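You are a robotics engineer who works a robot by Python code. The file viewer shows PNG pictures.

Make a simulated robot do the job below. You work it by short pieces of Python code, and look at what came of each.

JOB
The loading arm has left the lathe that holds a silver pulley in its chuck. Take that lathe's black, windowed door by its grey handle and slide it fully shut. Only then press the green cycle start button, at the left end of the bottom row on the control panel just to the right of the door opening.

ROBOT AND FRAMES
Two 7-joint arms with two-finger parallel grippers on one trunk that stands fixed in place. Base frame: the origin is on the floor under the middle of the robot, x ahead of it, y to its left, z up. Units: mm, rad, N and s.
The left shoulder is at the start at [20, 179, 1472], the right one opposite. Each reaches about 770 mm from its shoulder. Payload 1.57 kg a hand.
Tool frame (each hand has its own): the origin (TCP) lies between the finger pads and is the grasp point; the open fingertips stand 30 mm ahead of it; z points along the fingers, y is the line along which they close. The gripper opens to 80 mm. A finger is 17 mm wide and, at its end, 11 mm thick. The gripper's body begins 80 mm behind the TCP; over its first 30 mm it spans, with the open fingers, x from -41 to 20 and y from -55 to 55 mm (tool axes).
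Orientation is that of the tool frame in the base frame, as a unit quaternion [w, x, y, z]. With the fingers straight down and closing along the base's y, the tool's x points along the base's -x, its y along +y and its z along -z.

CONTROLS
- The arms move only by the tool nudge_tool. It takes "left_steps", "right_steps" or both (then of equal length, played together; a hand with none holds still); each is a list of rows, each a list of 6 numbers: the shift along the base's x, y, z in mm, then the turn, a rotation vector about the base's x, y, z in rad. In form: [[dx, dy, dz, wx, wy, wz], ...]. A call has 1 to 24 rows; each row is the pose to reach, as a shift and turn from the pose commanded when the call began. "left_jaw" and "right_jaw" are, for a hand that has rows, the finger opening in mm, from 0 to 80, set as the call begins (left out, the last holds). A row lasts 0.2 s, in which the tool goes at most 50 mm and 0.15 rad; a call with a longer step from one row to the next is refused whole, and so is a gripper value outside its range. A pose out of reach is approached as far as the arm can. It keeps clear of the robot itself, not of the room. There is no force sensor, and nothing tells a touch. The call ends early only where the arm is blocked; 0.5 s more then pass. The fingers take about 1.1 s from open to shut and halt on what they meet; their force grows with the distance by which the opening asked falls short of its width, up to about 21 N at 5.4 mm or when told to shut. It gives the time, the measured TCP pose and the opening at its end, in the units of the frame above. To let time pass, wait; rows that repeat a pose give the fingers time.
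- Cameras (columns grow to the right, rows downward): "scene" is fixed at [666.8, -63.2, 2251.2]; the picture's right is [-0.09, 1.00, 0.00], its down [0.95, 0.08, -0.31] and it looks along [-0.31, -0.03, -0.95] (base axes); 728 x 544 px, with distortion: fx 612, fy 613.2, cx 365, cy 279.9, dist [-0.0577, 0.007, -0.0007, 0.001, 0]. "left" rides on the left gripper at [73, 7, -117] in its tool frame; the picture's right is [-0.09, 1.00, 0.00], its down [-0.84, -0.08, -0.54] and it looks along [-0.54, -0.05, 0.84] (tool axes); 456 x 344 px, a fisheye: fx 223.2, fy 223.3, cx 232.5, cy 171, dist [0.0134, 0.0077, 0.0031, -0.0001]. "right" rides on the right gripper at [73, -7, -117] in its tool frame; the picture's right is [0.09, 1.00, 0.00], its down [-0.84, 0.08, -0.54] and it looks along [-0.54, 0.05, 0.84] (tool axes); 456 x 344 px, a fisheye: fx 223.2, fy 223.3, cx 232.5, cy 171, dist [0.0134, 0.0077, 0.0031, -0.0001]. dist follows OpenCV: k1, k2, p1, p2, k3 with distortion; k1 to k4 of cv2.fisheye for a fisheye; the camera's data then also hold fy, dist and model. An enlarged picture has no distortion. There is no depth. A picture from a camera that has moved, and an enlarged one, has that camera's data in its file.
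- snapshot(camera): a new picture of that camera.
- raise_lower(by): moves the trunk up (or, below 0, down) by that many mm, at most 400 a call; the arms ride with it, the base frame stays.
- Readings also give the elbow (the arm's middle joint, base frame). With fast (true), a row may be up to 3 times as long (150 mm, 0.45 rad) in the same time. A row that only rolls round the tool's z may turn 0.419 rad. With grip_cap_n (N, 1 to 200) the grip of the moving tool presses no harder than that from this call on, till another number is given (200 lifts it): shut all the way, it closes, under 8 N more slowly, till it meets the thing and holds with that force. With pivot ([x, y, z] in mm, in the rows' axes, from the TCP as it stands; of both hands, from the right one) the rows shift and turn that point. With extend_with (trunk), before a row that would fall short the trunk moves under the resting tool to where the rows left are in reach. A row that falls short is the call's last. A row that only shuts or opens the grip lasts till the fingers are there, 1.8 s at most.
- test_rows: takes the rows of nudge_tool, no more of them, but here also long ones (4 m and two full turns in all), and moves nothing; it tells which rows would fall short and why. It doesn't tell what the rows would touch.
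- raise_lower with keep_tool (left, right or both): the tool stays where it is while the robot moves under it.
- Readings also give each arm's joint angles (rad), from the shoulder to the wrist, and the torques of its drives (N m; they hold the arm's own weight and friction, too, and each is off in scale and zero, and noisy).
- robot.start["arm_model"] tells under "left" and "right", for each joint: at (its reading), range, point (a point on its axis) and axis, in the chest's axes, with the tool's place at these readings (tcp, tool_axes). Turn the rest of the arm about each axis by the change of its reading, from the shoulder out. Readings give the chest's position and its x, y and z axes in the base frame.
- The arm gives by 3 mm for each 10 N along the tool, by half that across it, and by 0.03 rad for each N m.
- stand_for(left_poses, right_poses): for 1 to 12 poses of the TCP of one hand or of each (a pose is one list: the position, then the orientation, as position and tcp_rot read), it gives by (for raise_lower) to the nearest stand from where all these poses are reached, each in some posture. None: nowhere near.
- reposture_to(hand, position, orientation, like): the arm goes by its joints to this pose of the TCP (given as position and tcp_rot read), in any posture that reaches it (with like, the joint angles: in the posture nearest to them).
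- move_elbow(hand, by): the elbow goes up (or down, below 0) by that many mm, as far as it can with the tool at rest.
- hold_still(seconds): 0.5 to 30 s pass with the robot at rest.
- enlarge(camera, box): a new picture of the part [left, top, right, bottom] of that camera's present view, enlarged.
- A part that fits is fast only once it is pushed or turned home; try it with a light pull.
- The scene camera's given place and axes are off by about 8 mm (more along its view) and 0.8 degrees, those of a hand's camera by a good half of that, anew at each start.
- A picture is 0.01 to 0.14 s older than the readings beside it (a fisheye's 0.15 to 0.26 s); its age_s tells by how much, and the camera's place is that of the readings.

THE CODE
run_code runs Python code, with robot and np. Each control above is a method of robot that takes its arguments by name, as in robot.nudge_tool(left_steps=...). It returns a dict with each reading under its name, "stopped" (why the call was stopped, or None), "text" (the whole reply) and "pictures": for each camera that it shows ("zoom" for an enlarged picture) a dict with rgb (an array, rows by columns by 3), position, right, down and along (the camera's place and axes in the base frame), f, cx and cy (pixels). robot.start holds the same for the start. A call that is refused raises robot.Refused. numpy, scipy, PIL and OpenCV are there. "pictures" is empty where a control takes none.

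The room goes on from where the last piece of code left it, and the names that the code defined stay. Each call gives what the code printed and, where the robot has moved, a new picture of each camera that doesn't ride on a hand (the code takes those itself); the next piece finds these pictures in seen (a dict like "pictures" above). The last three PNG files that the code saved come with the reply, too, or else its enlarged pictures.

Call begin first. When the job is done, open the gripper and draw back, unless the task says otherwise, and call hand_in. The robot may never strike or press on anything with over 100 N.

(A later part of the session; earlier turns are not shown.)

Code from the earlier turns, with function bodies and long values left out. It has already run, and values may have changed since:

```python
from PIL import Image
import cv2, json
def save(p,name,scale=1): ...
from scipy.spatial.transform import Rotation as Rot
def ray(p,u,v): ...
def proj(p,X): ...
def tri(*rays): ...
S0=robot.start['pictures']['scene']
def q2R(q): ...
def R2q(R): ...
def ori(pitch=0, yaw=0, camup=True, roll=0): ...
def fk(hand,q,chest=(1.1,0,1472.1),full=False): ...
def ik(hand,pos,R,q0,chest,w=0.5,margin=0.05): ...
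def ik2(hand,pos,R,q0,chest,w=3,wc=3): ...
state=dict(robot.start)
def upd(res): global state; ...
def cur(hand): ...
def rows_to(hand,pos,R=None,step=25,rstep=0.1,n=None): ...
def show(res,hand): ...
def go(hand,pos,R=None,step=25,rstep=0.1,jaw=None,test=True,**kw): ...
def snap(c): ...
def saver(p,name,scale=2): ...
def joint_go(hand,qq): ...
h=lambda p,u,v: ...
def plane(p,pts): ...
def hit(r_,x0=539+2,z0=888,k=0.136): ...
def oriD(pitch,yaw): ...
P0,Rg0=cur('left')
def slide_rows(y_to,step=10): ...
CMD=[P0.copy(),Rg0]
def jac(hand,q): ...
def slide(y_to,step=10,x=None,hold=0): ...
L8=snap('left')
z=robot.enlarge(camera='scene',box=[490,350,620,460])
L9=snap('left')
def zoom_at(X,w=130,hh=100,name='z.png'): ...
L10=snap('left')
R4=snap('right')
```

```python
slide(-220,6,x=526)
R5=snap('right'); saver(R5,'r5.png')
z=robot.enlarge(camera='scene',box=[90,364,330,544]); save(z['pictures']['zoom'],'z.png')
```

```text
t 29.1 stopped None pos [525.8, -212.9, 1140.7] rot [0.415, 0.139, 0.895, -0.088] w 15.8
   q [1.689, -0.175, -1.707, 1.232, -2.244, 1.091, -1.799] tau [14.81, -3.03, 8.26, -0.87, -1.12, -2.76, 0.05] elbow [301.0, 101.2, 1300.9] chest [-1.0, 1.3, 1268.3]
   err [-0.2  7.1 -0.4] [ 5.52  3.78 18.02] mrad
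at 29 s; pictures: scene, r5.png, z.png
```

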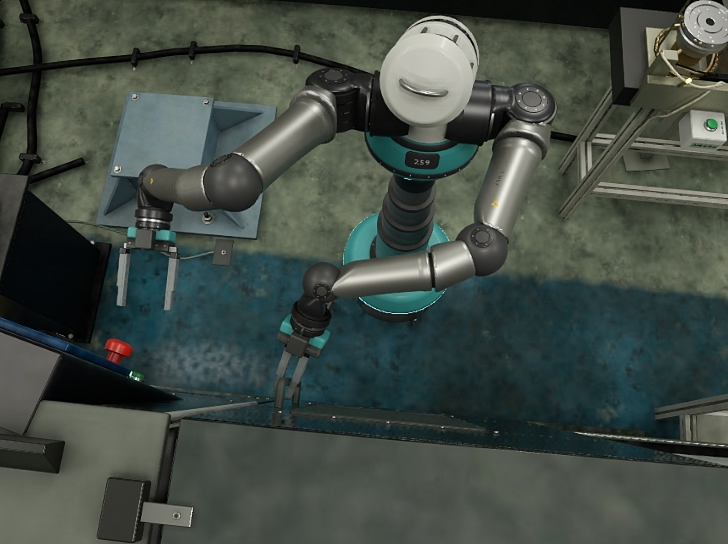

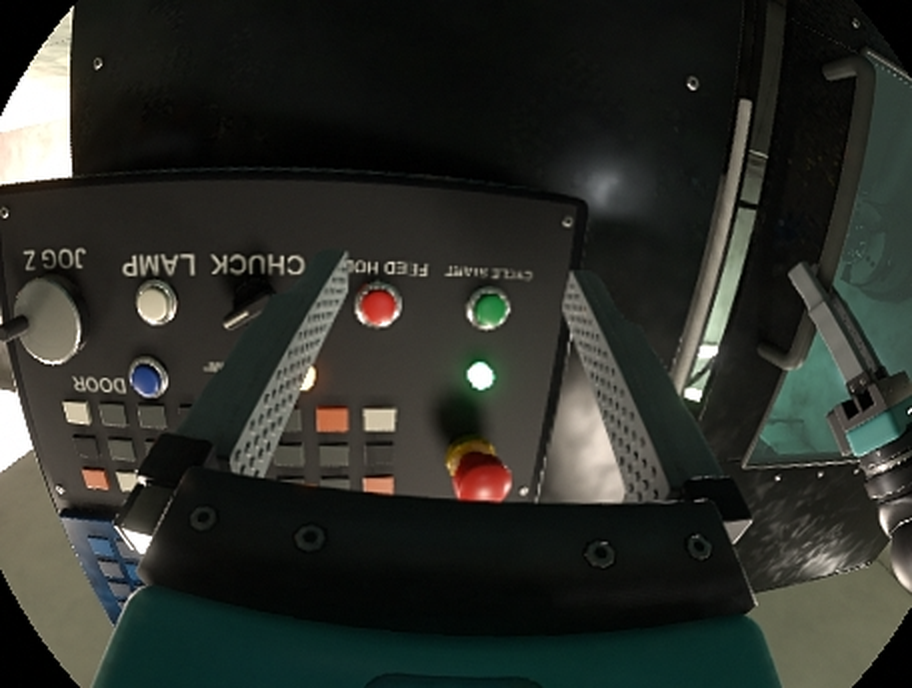

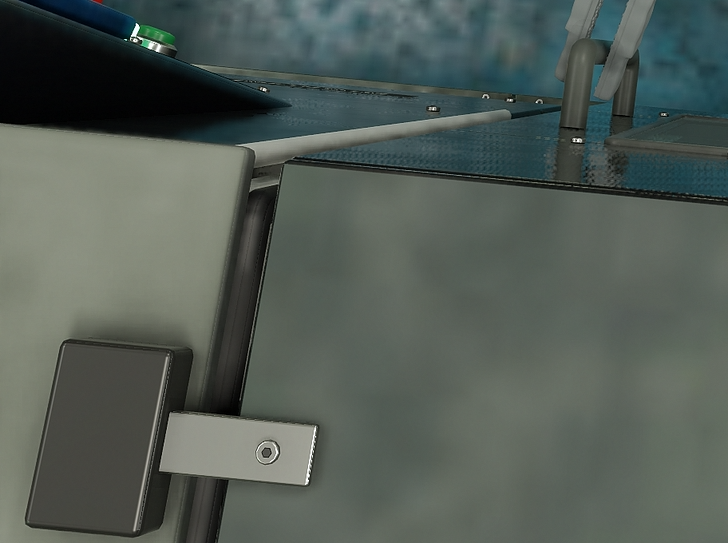

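```python
for y in (-228,-234,-240,-246):
    res=slide(y,3)
    lag=cur('left')[0][1]-y
    if res['stopped'] or lag>13: break
R6=snap('right'); saver(R6,'r6.png')
z=robot.enlarge(camera='scene',box=[90,364,330,544]); save(z['pictures']['zoom'],'z.png')
```

```text
t 30.0 stopped None pos [526.9, -218.7, 1139.8] rot [0.415, 0.139, 0.895, -0.088] w 15.8
   q [1.688, -0.201, -1.707, 1.196, -2.239, 1.087, -1.808] tau [15.17, -4.17, 8.98, -0.67, -1.23, -3.23, 0.16] elbow [299.0, 92.5, 1297.6] chest [-0.6, 3.5, 1267.9]
   err [ 0.9  9.3 -1.3] [ 5.52  3.78 18.02] mrad
t 30.8 stopped None pos [526.9, -218.7, 1139.8] rot [0.416, 0.136, 0.895, -0.086] w 15.9
   q [1.686, -0.213, -1.707, 1.18, -2.238, 1.093, -1.808] tau [16.8, -7.85, 10.54, 0.22, -1.71, -5.23, 0.08] elbow [294.0, 89.4, 1299.0] chest [-1.2, 4.3, 1268.8]
   err [ 0.9 15.3 -1.3] [ 6.3   1.98 25.23] mrad
at 31 s; pictures: scene, r6.png, z.png
```

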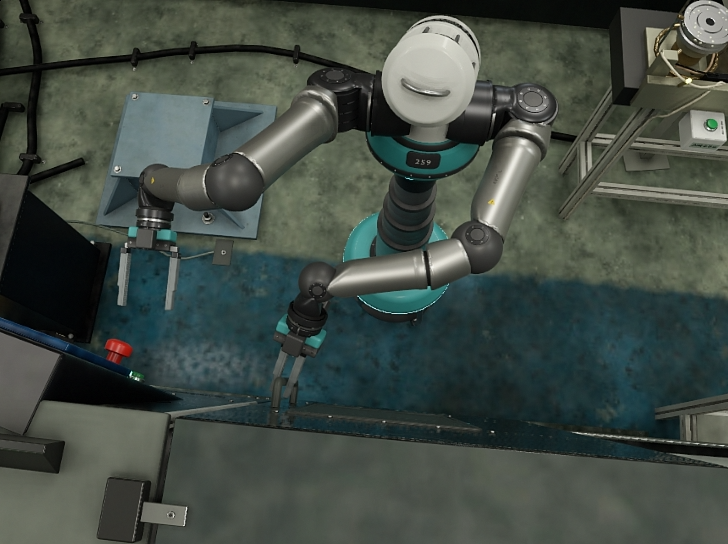

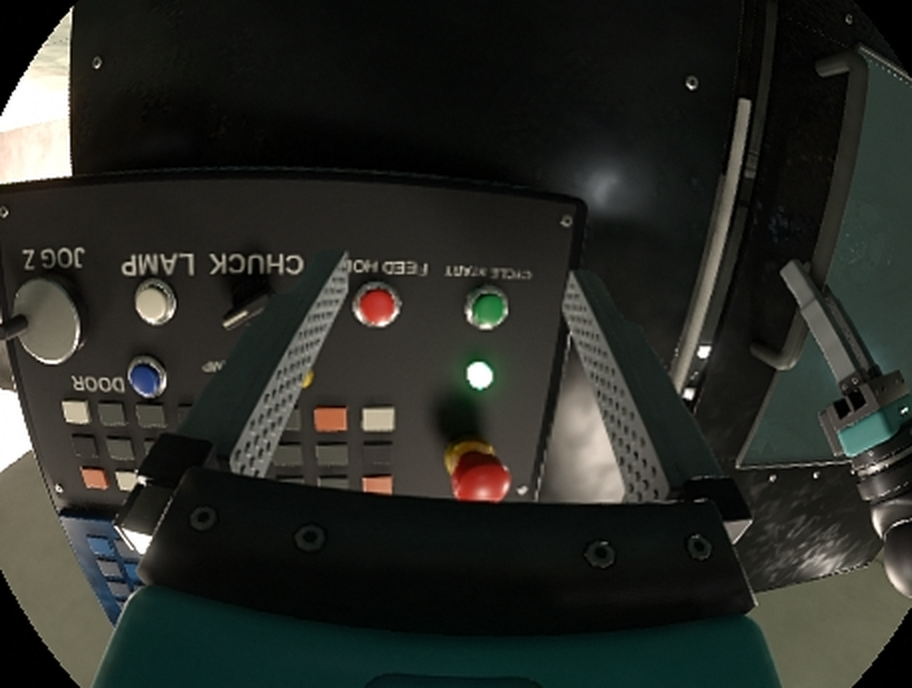

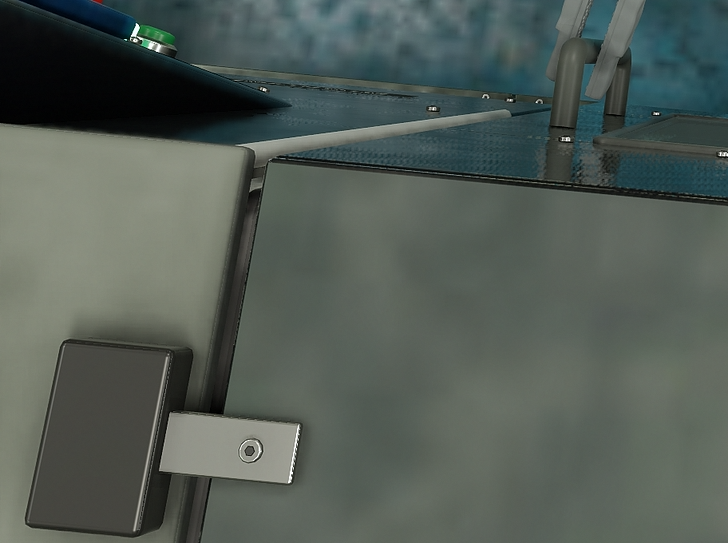

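```python
Za=robot.enlarge(camera='scene',box=[130,440,250,530])['pictures']['zoom']; 
Zb=robot.enlarge(camera='scene',box=[150,370,310,490])['pictures']['zoom']; save(Zb,'zb.png')
z=robot.enlarge(camera='right',box=[310,90,420,220])['pictures']['zoom']; Image.fromarray((255*(z['rgb']/255)**0.6).astype('uint8')).resize((912,912)).save('zr.png')
L11=snap('left'); Image.fromarray((255*(L11['rgb']/255)**0.6).astype('uint8')).resize((912,688),Image.LANCZOS).save('l11.png')
```

```text
at 31 s; pictures: zb.png, zr.png, l11.png
```

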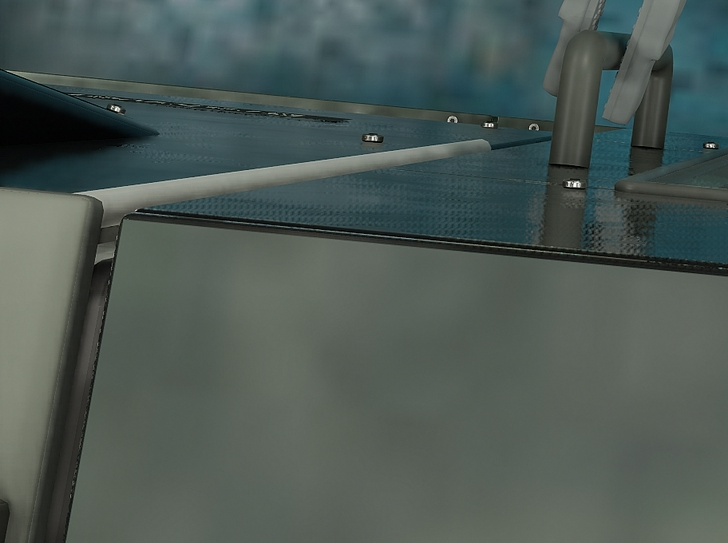

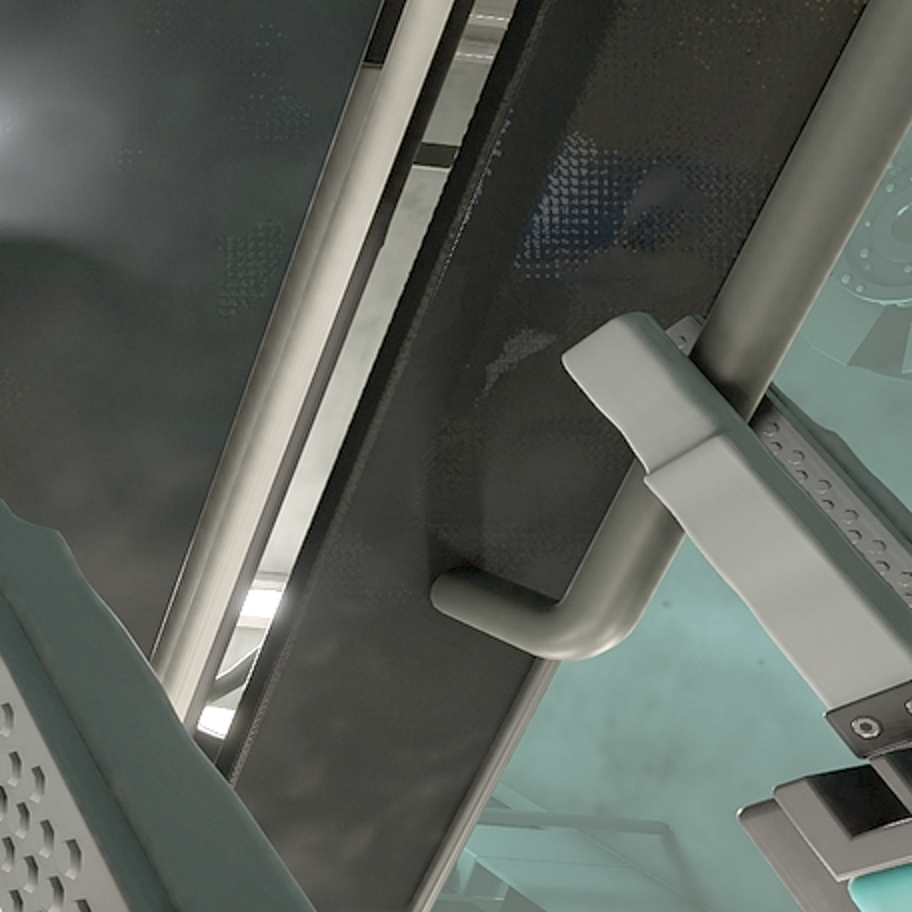

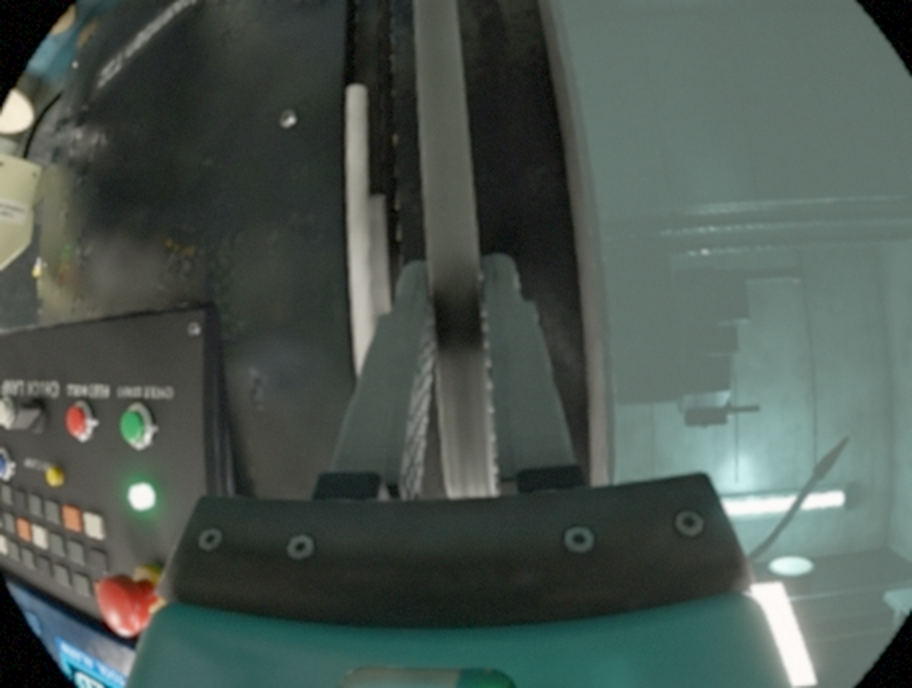

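```python
def tongue():
    return robot.enlarge(camera='scene',box=[120,470,220,544])['pictures']['zoom']
T0=tongue()
for y in (-238,-241):
    res=slide(y,2)
    if res['stopped']: break
T1=tongue()
g=lambda p: cv2.cvtColor(p['rgb'],cv2.COLOR_RGB2GRAY).astype(np.float32)
def shift(a,b,box=(300,260,520,430)):
    t=g(a)[box[1]:box[3],box[0]:box[2]]; m=cv2.matchTemplate(g(b),t,cv2.TM_CCOEFF_NORMED); _,mx,_,loc=cv2.minMaxLoc(m); return loc[0]-box[0],loc[1]-box[1],round(mx,3)
print(shift(T0,T1)); save(T0,'t0.png'); save(T1,'t1.png')
```

```text
t 31.3 stopped None pos [527.0, -218.8, 1139.8] rot [0.414, 0.131, 0.897, -0.081] w 15.9
   q [1.686, -0.223, -1.707, 1.166, -2.232, 1.096, -1.808] tau [16.96, -10.0, 12.06, 0.07, -2.12, -6.7, -0.01] elbow [293.4, 87.7, 1295.2] chest [-0.8, 4.5, 1269.6]
   err [ 1.  19.2 -1.3] [12.03  6.69 38.53] mrad
t 32.0 stopped None pos [527.0, -219.5, 1139.9] rot [0.415, 0.129, 0.897, -0.081] w 15.7
   q [1.686, -0.232, -1.709, 1.152, -2.232, 1.101, -1.808] tau [16.73, -12.97, 12.17, 1.7, -1.79, -7.83, -0.02] elbow [294.3, 86.5, 1296.3] chest [-0.8, 5.4, 1269.0]
   err [ 1.  21.5 -1.2] [10.07  5.28 42.28] mrad
(0, 0, 1.0)
at 32 s; pictures: scene, t0.png, t1.png
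```

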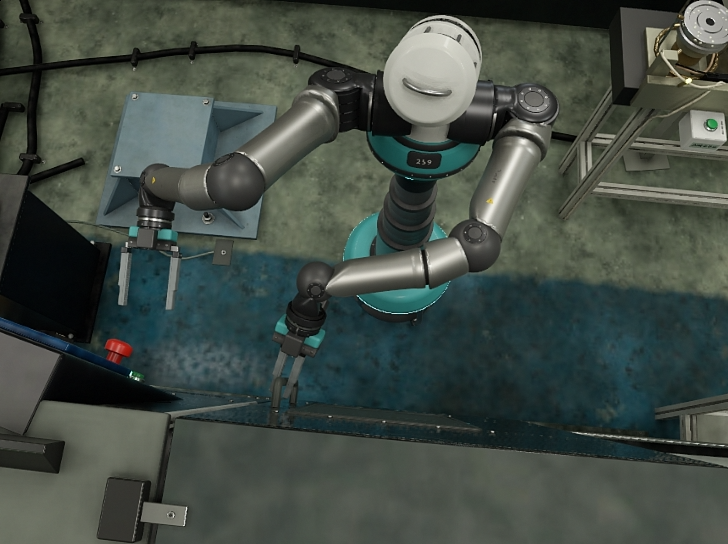

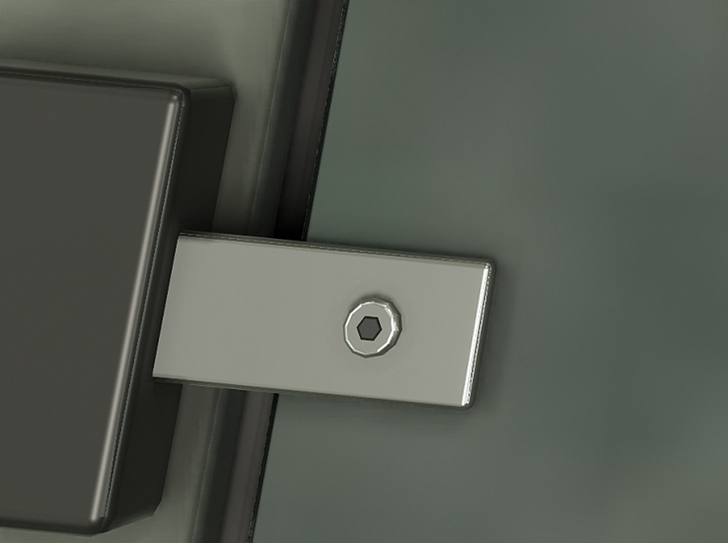

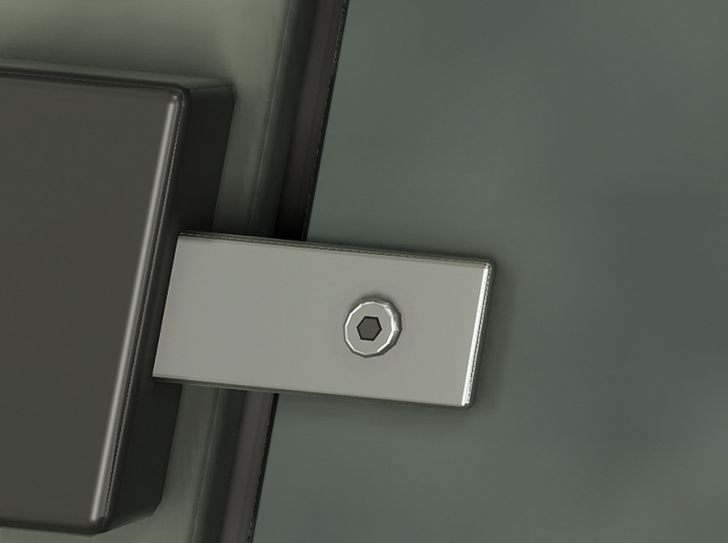

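```python
slide(-221,4)
res=upd(robot.nudge_tool(left_steps=[[0,0,0,0,0,0]]*5,left_jaw=45)); show(res,'left')
T2=tongue(); print(shift(T0,T2))
zoom_at(cur('left')[0])
```

```text
t 33.4 stopped None pos [527.1, -219.3, 1139.9] rot [0.417, 0.142, 0.893, -0.091] w 15.9
   q [1.689, -0.187, -1.709, 1.218, -2.243, 1.079, -1.803] tau [14.19, 0.65, 6.7, -0.48, -0.2, -0.45, 0.17] elbow [297.3, 95.3, 1297.1] chest [0.8, 0.3, 1268.3]
   err [ 1.1  1.7 -1.2] [ 1.7  -1.14  9.96] mrad
t 35.0 stopped None pos [526.6, -220.1, 1140.7] rot [0.416, 0.146, 0.893, -0.092] w 44.8
   q [1.691, -0.185, -1.707, 1.222, -2.241, 1.073, -1.808] tau [14.65, 1.46, 6.35, -2.28, -0.68, -0.2, 0.18] elbow [297.0, 100.6, 1297.7] chest [0.4, 0.2, 1268.3]
(0, 0, 1.0)
at 35 s; pictures: scene, z.png
```

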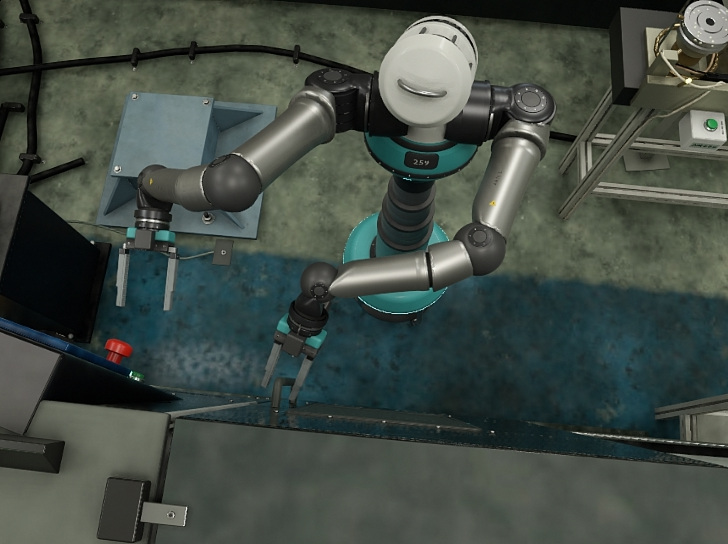

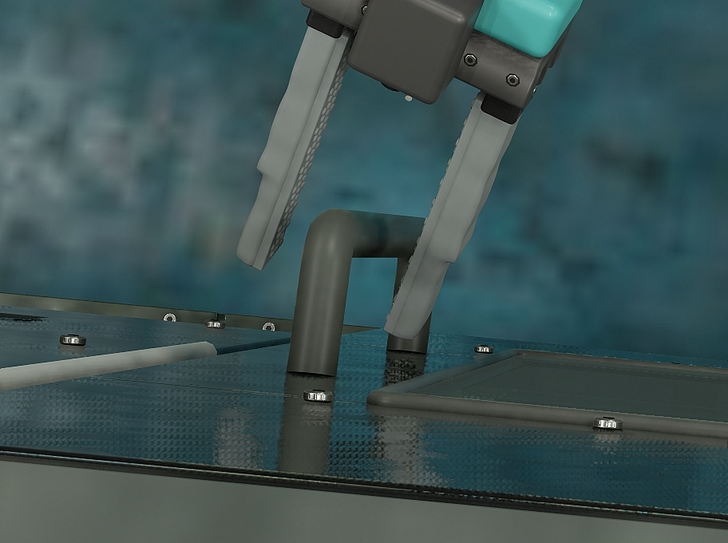

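```python
p,R=cur('left')
go('left',p-R.apply([0,0,80]),None,step=12)
go('left',[430,-60,1200],None,step=20,jaw=80)
print('door',shift(T0,tongue()))
B=np.array([548.5,-475.8,1180.4]); nrm=np.array([0.973,-0.229,0.])
Rp=ori(8,-13.3,False); zp=Rp.apply([0,0,1])
tgt=B-zp*30-nrm*70
print(robot.test_rows(right_steps=rows_to('right',tgt,Rp)+rows_to('right',B-zp*30+nrm*10,Rp,n=1))['text'])
```

```text
t 36.9 stopped None pos [468.2, -197.8, 1190.6] rot [0.416, 0.146, 0.893, -0.093] w 44.8
   q [1.819, -0.065, -1.635, 1.562, -2.19, 1.258, -1.677] tau [13.57, 1.97, 6.89, -3.2, -0.74, -0.14, 0.09] elbow [299.3, 131.5, 1338.2] chest [0.4, 0.1, 1268.3]
t 38.9 stopped None pos [429.5, -58.4, 1199.9] rot [0.416, 0.146, 0.893, -0.093] w 79.7
   q [1.869, 0.419, -1.623, 2.131, -2.18, 1.318, -1.614] tau [13.03, 0.77, 6.78, -2.86, -0.72, 0.04, 0.1] elbow [286.7, 272.4, 1349.5] chest [0.5, -0.1, 1268.3]
door (0, 0, 1.0)
every row is in reach
at 39 s; pictures: scene, 126_zoom.png
```

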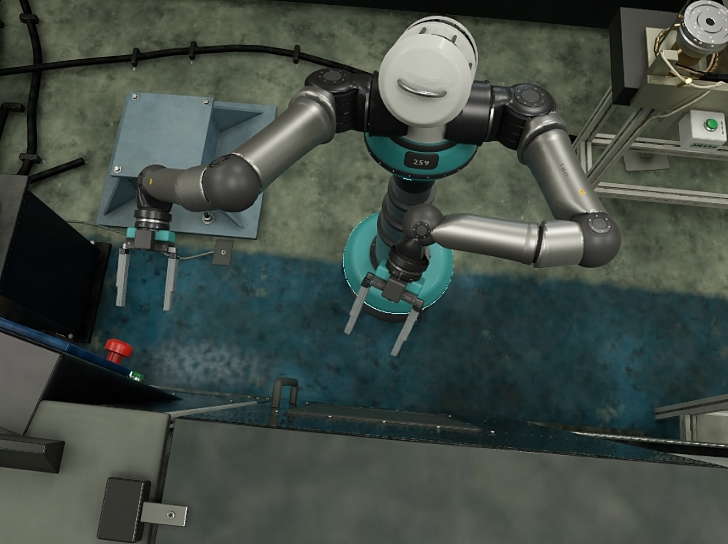

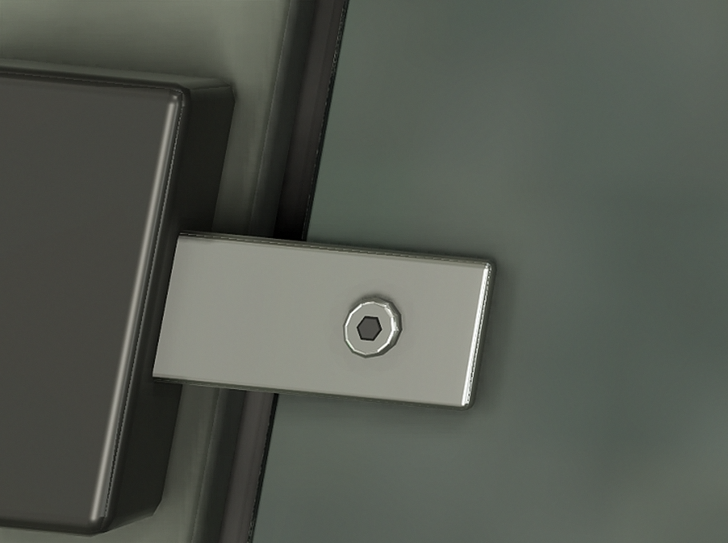

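```python
go('right',tgt,Rp,step=15,rstep=0.06)
R7=snap('right'); saver(R7,'r7.png')
Zr7=robot.enlarge(camera='right',box=[180,100,280,200])['pictures']['zoom']; save(Zr7,'zr7.png',2)
res=upd(robot.nudge_tool(right_steps=[[0]*6]*6,right_jaw=0)); show(res,'right')
R8=snap('right')
Zr8=robot.enlarge(camera='right',box=[180,100,280,200])['pictures']['zoom']; save(Zr8,'zr8.png',2)
p,R=cur('right'); print('button pred',proj(Zr7,B)*2,'tip pred',[proj(Zr8,p+R.apply(a))*2 for a in ([0,0,30],[8.5,11,30],[8.5,-11,30])])
```

```text
t 40.5 stopped None pos [452.2, -451.5, 1182.6] rot [0.653, 0.089, 0.749, -0.077] w 80.1
   q [2.18, 0.098, 2.279, 2.108, 2.728, 1.47, 0.672] tau [11.9, -3.05, -3.16, -1.84, 0.7, 0.44, 0.0] elbow [266.9, -231.6, 1417.0] chest [0.4, 0.4, 1268.3]
t 42.9 stopped None pos [452.1, -451.7, 1182.5] rot [0.653, 0.091, 0.748, -0.078] w 0.2
   q [2.18, 0.098, 2.279, 2.108, 2.728, 1.47, 0.672] tau [11.46, -3.84, -3.08, -2.27, 0.63, 0.37, 0.06] elbow [266.9, -231.6, 1417.0] chest [0.4, 0.2, 1268.3]
button pred [463.33 251.52] tip pred [array([482.6, 426.1]), array([626.41, 343.55]), array([357.5 , 320.58])]
at 43 s; pictures: scene, r7.png, zr7.png, zr8.png
```

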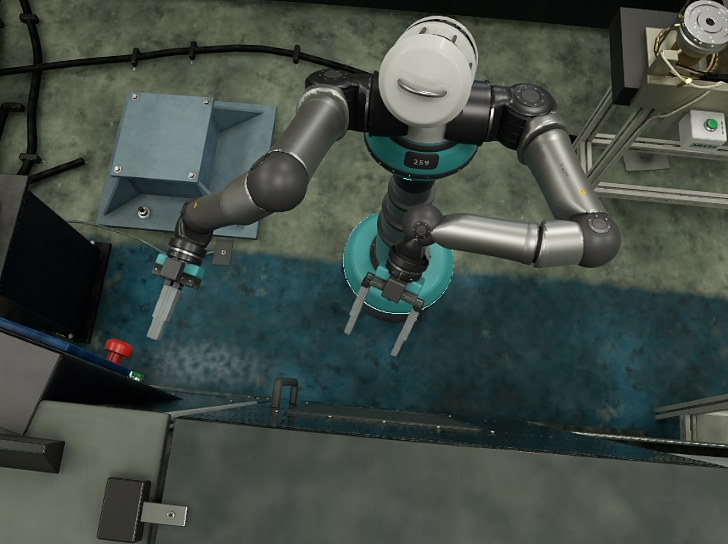

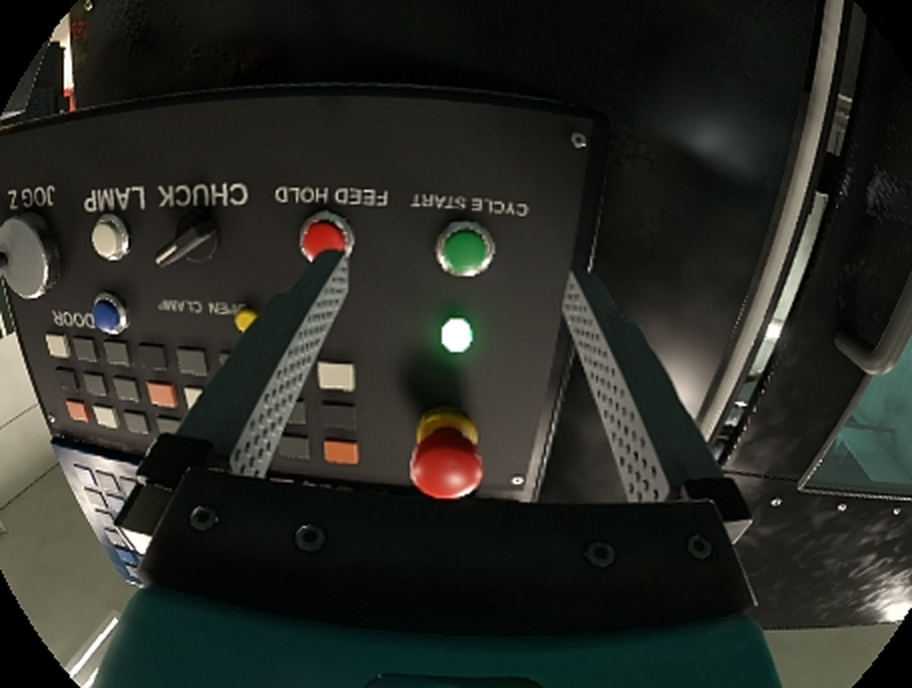

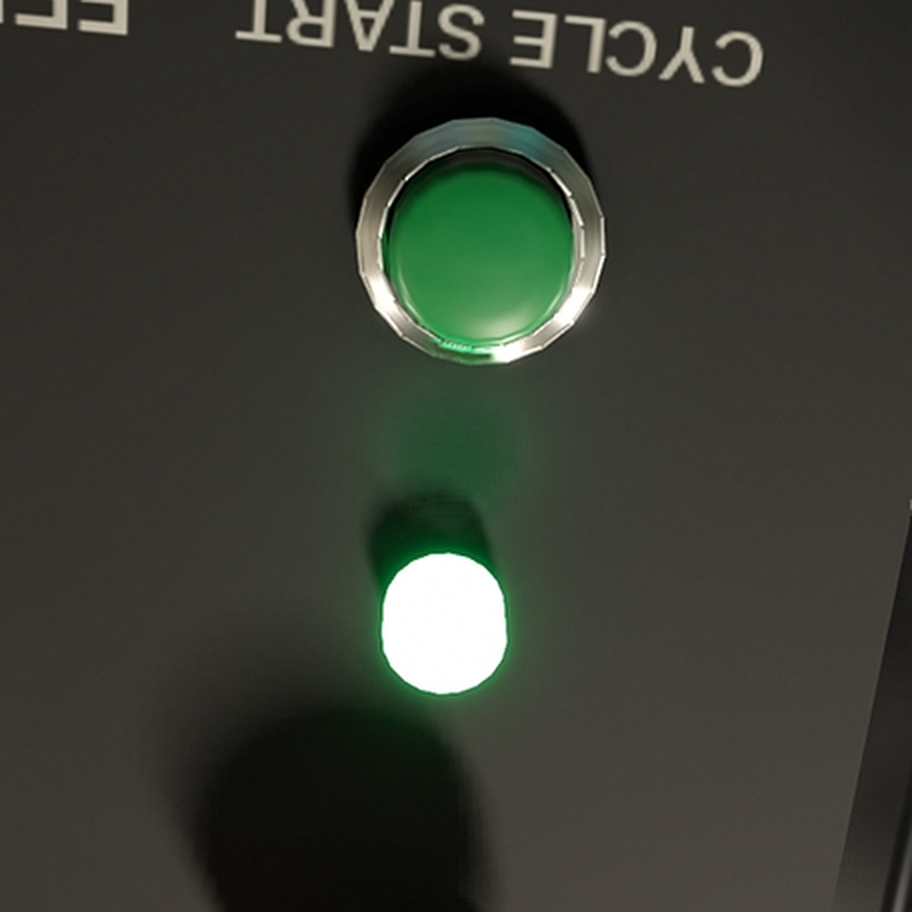

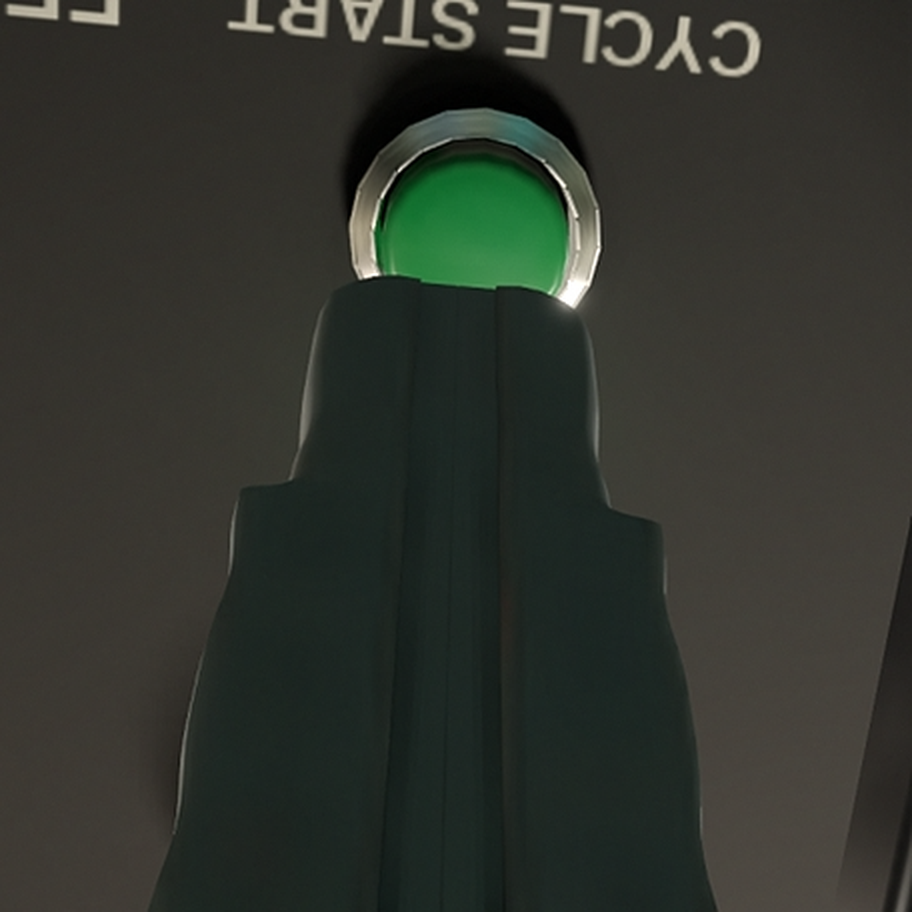

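```python
B2=B+2.5*np.array(R7['right'])
go('right',B2-zp*30-nrm*25,Rp,step=10)
def views():
    Lx=snap('left'); u,v=proj(Lx,B); 
    zl=robot.enlarge(camera='left',box=[int(u-35),int(v-45),int(u+35),int(v+25)])['pictures']['zoom']; save(zl,'zl.png',2)
    zs=robot.enlarge(camera='scene',box=[95,325,195,400])['pictures']['zoom']; save(zs,'zs.png')
    zr=robot.enlarge(camera='right',box=[180,90,280,190])['pictures']['zoom']; save(zr,'zr.png',2)
    return zl,zs,zr
zl,zs,zr=views()
p,R=cur('right'); tip=p+R.apply([0,0,30]); print(tip)
print('left pred: tip',proj(zl,tip)*2,'B',proj(zl,B)*2); print('scene pred: tip',proj(zs,tip),'B',proj(zs,B))
```

```text
t 44.3 stopped None pos [495.2, -463.6, 1185.5] rot [0.651, 0.085, 0.751, -0.073] w 0.2
   q [2.149, 0.101, 2.302, 1.934, 2.737, 1.328, 0.724] tau [12.22, -3.25, -3.12, -3.14, 0.66, 0.36, 0.01] elbow [269.9, -231.5, 1409.9] chest [0.4, 0.2, 1268.3]
[ 524.15 -470.21 1181.24]
left pred: tip [418.01 547.55] B [526.5 551.2]
scene pred: tip [353.05 325.91] B [312.1 422.5]
at 44 s; pictures: scene, zl.png, zs.png, zr.png
```

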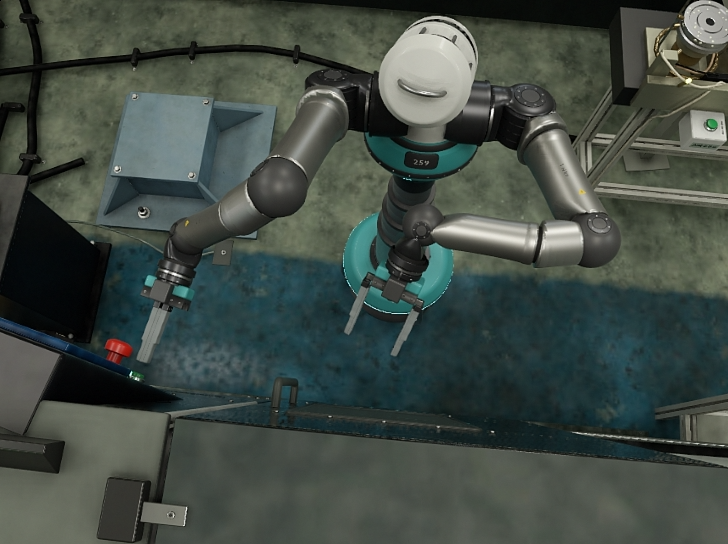

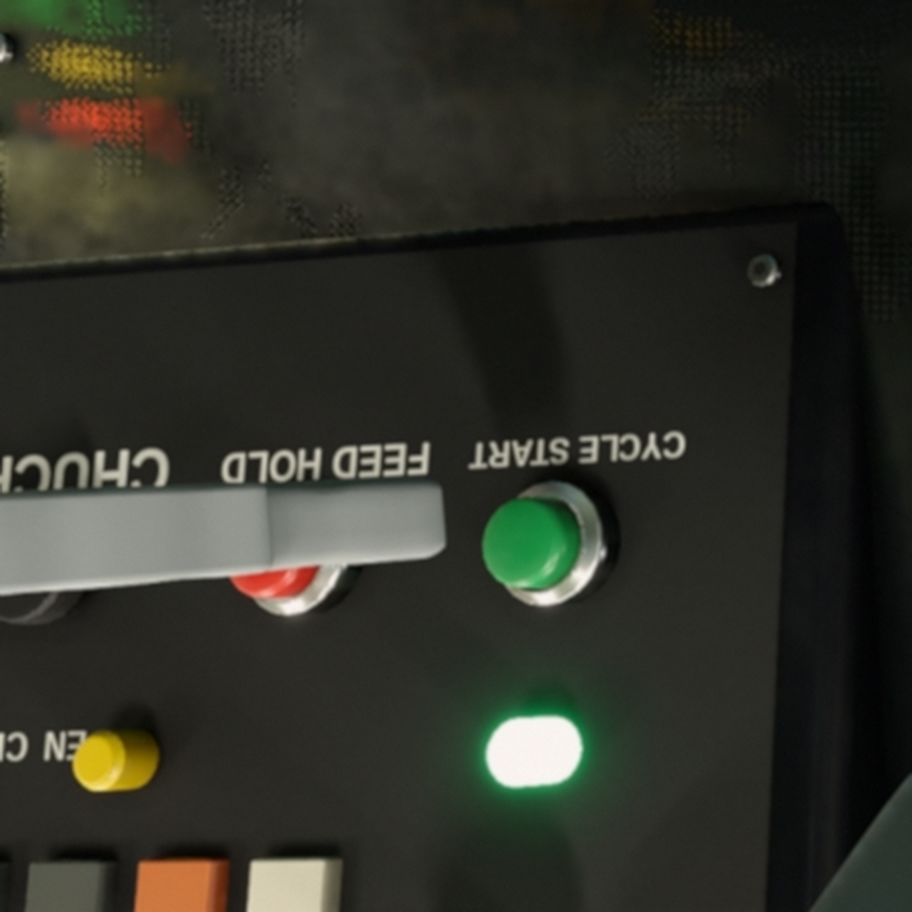

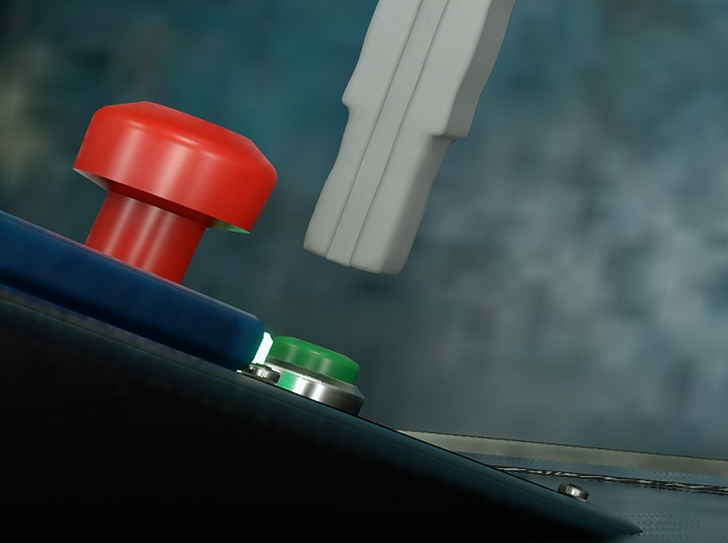

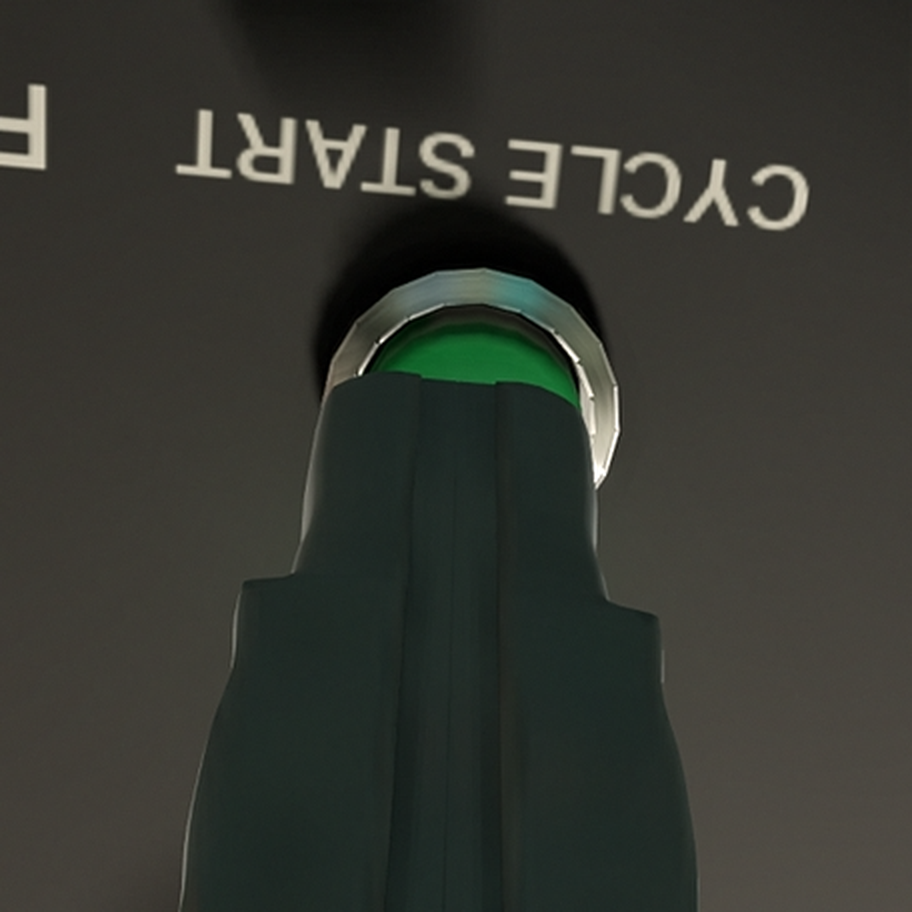

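```python
side=np.array([0.229,0.973,0])
d=nrm*16+side*1.5+np.array([0,0,4.0])
res=upd(robot.nudge_tool(right_steps=[[float(v) for v in np.r_[d*s,0,0,0]] for s in (0.25,0.5,0.75,1)])); show(res,'right')
zl,zs,zr=views()
print('door',shift(T0,tongue()))
```

```text
t 45.6 stopped None pos [511.3, -464.1, 1190.6] rot [0.651, 0.086, 0.751, -0.075] w 0.2
   q [2.143, 0.094, 2.309, 1.876, 2.74, 1.271, 0.745] tau [13.43, -3.54, -3.6, -3.75, 0.6, 0.39, 0.08] elbow [270.7, -227.4, 1410.5] chest [0.4, 0.3, 1268.3]
door (0, 0, 1.0)
at 46 s; pictures: scene, zl.png, zs.png, zr.png
```

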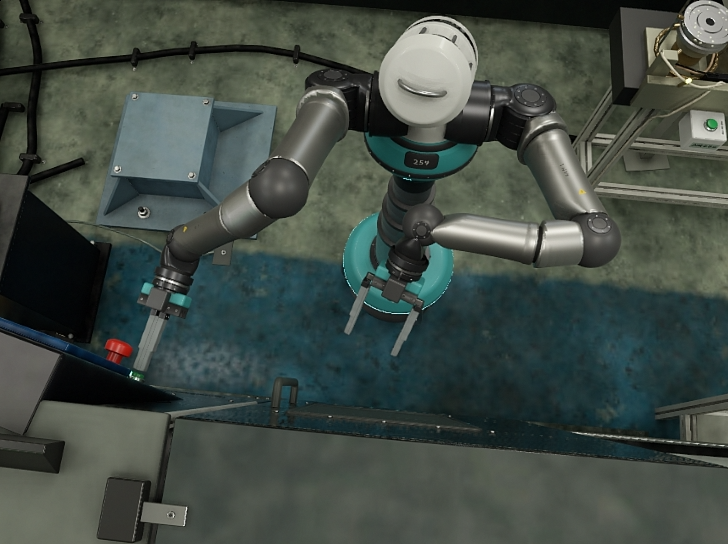

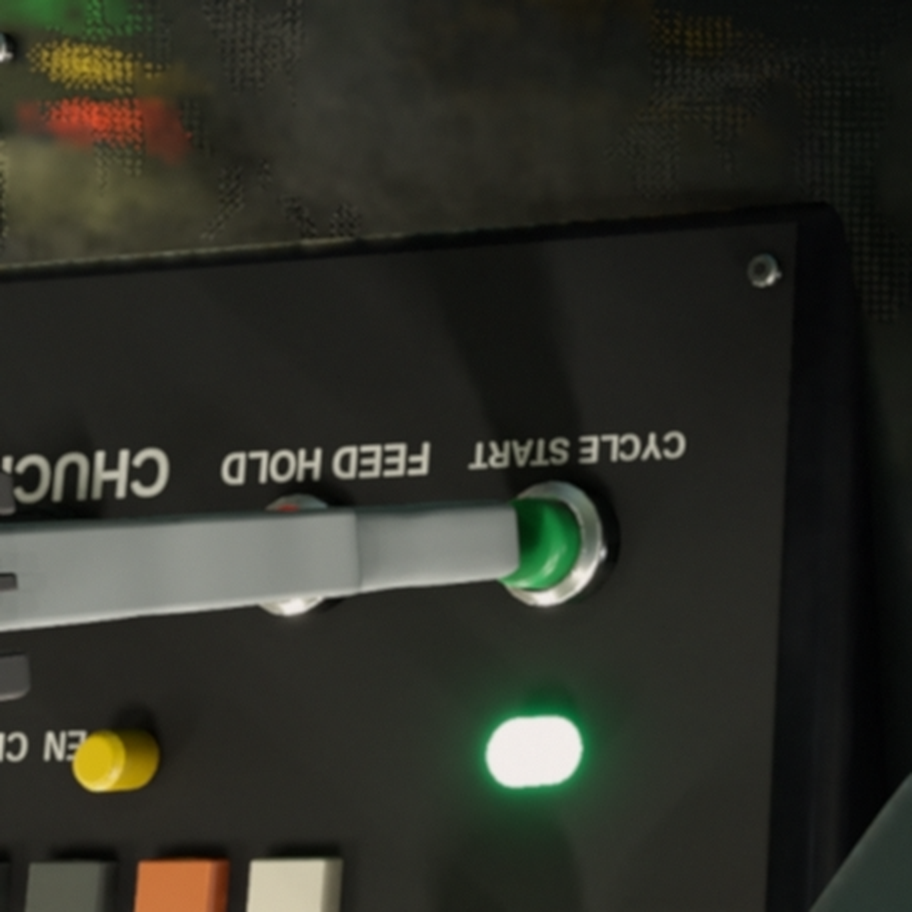

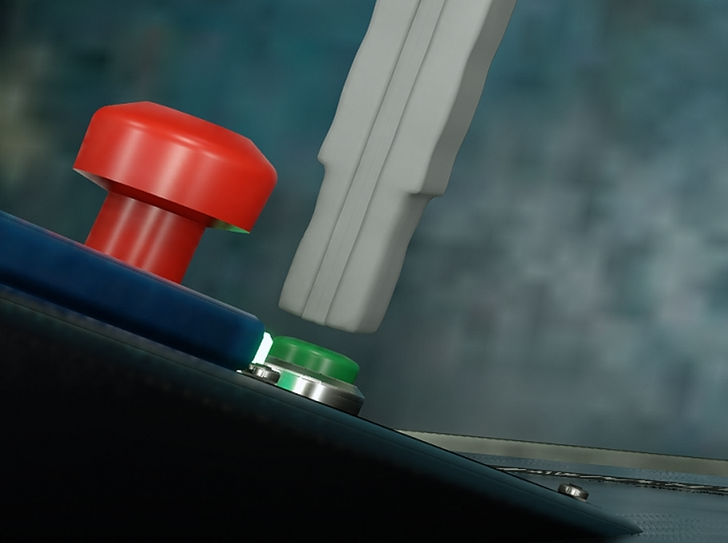

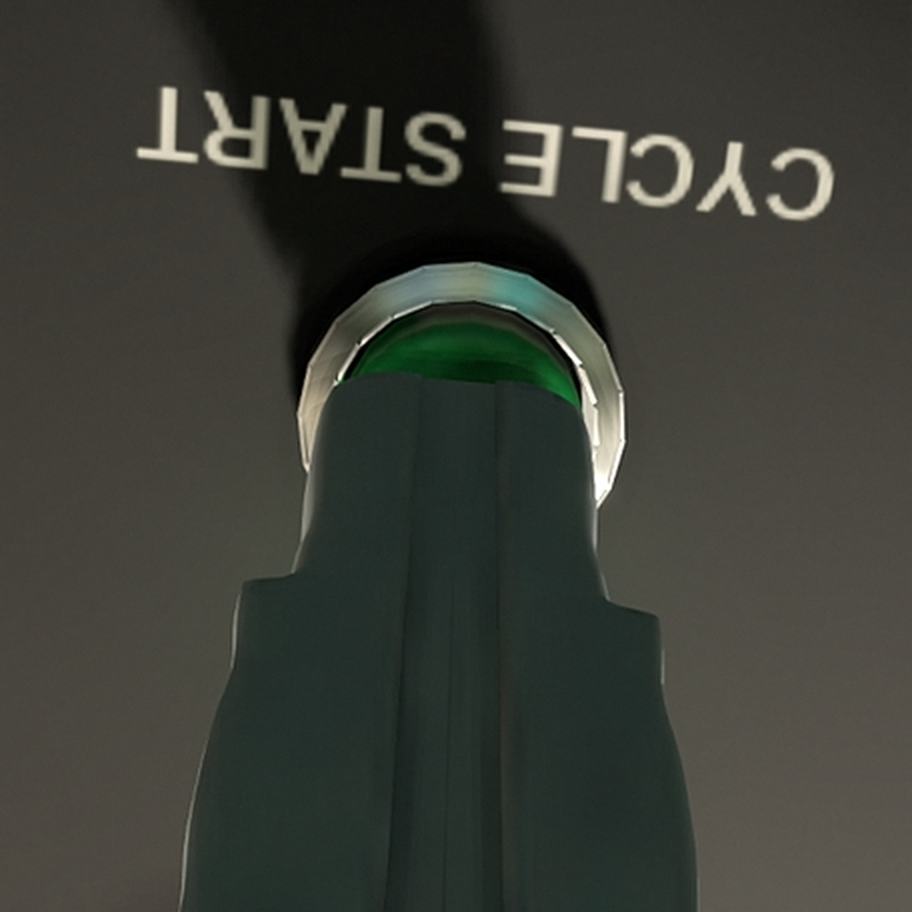

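```python
Pp=cur('right')[0]; tau0=np.array(state['right_joint torques'])
def push(mm,n=3,hold=1):
    rows=[[float(v) for v in np.r_[nrm*mm*s,0,0,0]] for s in np.arange(1,n+1)/n]; rows+=[rows[-1]]*hold
    res=upd(robot.nudge_tool(right_steps=rows)); show(res,'right')
    J=jac('right',state['right_joint angles'])[:3]
    print('   advance',(cur('right')[0]-Pp)@nrm,'F',np.linalg.lstsq(J.T,np.array(state['right_joint torques'])-tau0,rcond=None)[0])
push(11,4)
zl,zs,zr=views(); saver(snap('right'),'zr.png')
```

```text
t 46.6 stopped None pos [520.4, -465.8, 1190.2] rot [0.651, 0.086, 0.751, -0.074] w 0.2
   q [2.131, 0.098, 2.316, 1.833, 2.745, 1.241, 0.756] tau [12.75, -4.15, -3.01, -5.28, 0.91, 0.45, 0.06] elbow [273.4, -227.2, 1408.1] chest [-0.8, -1.1, 1269.2]
   advance 9.243599999999963 F [ 7.78 -2.79 -2.07]
at 48 s; pictures: scene, zl.png, zs.png, zr.png
```

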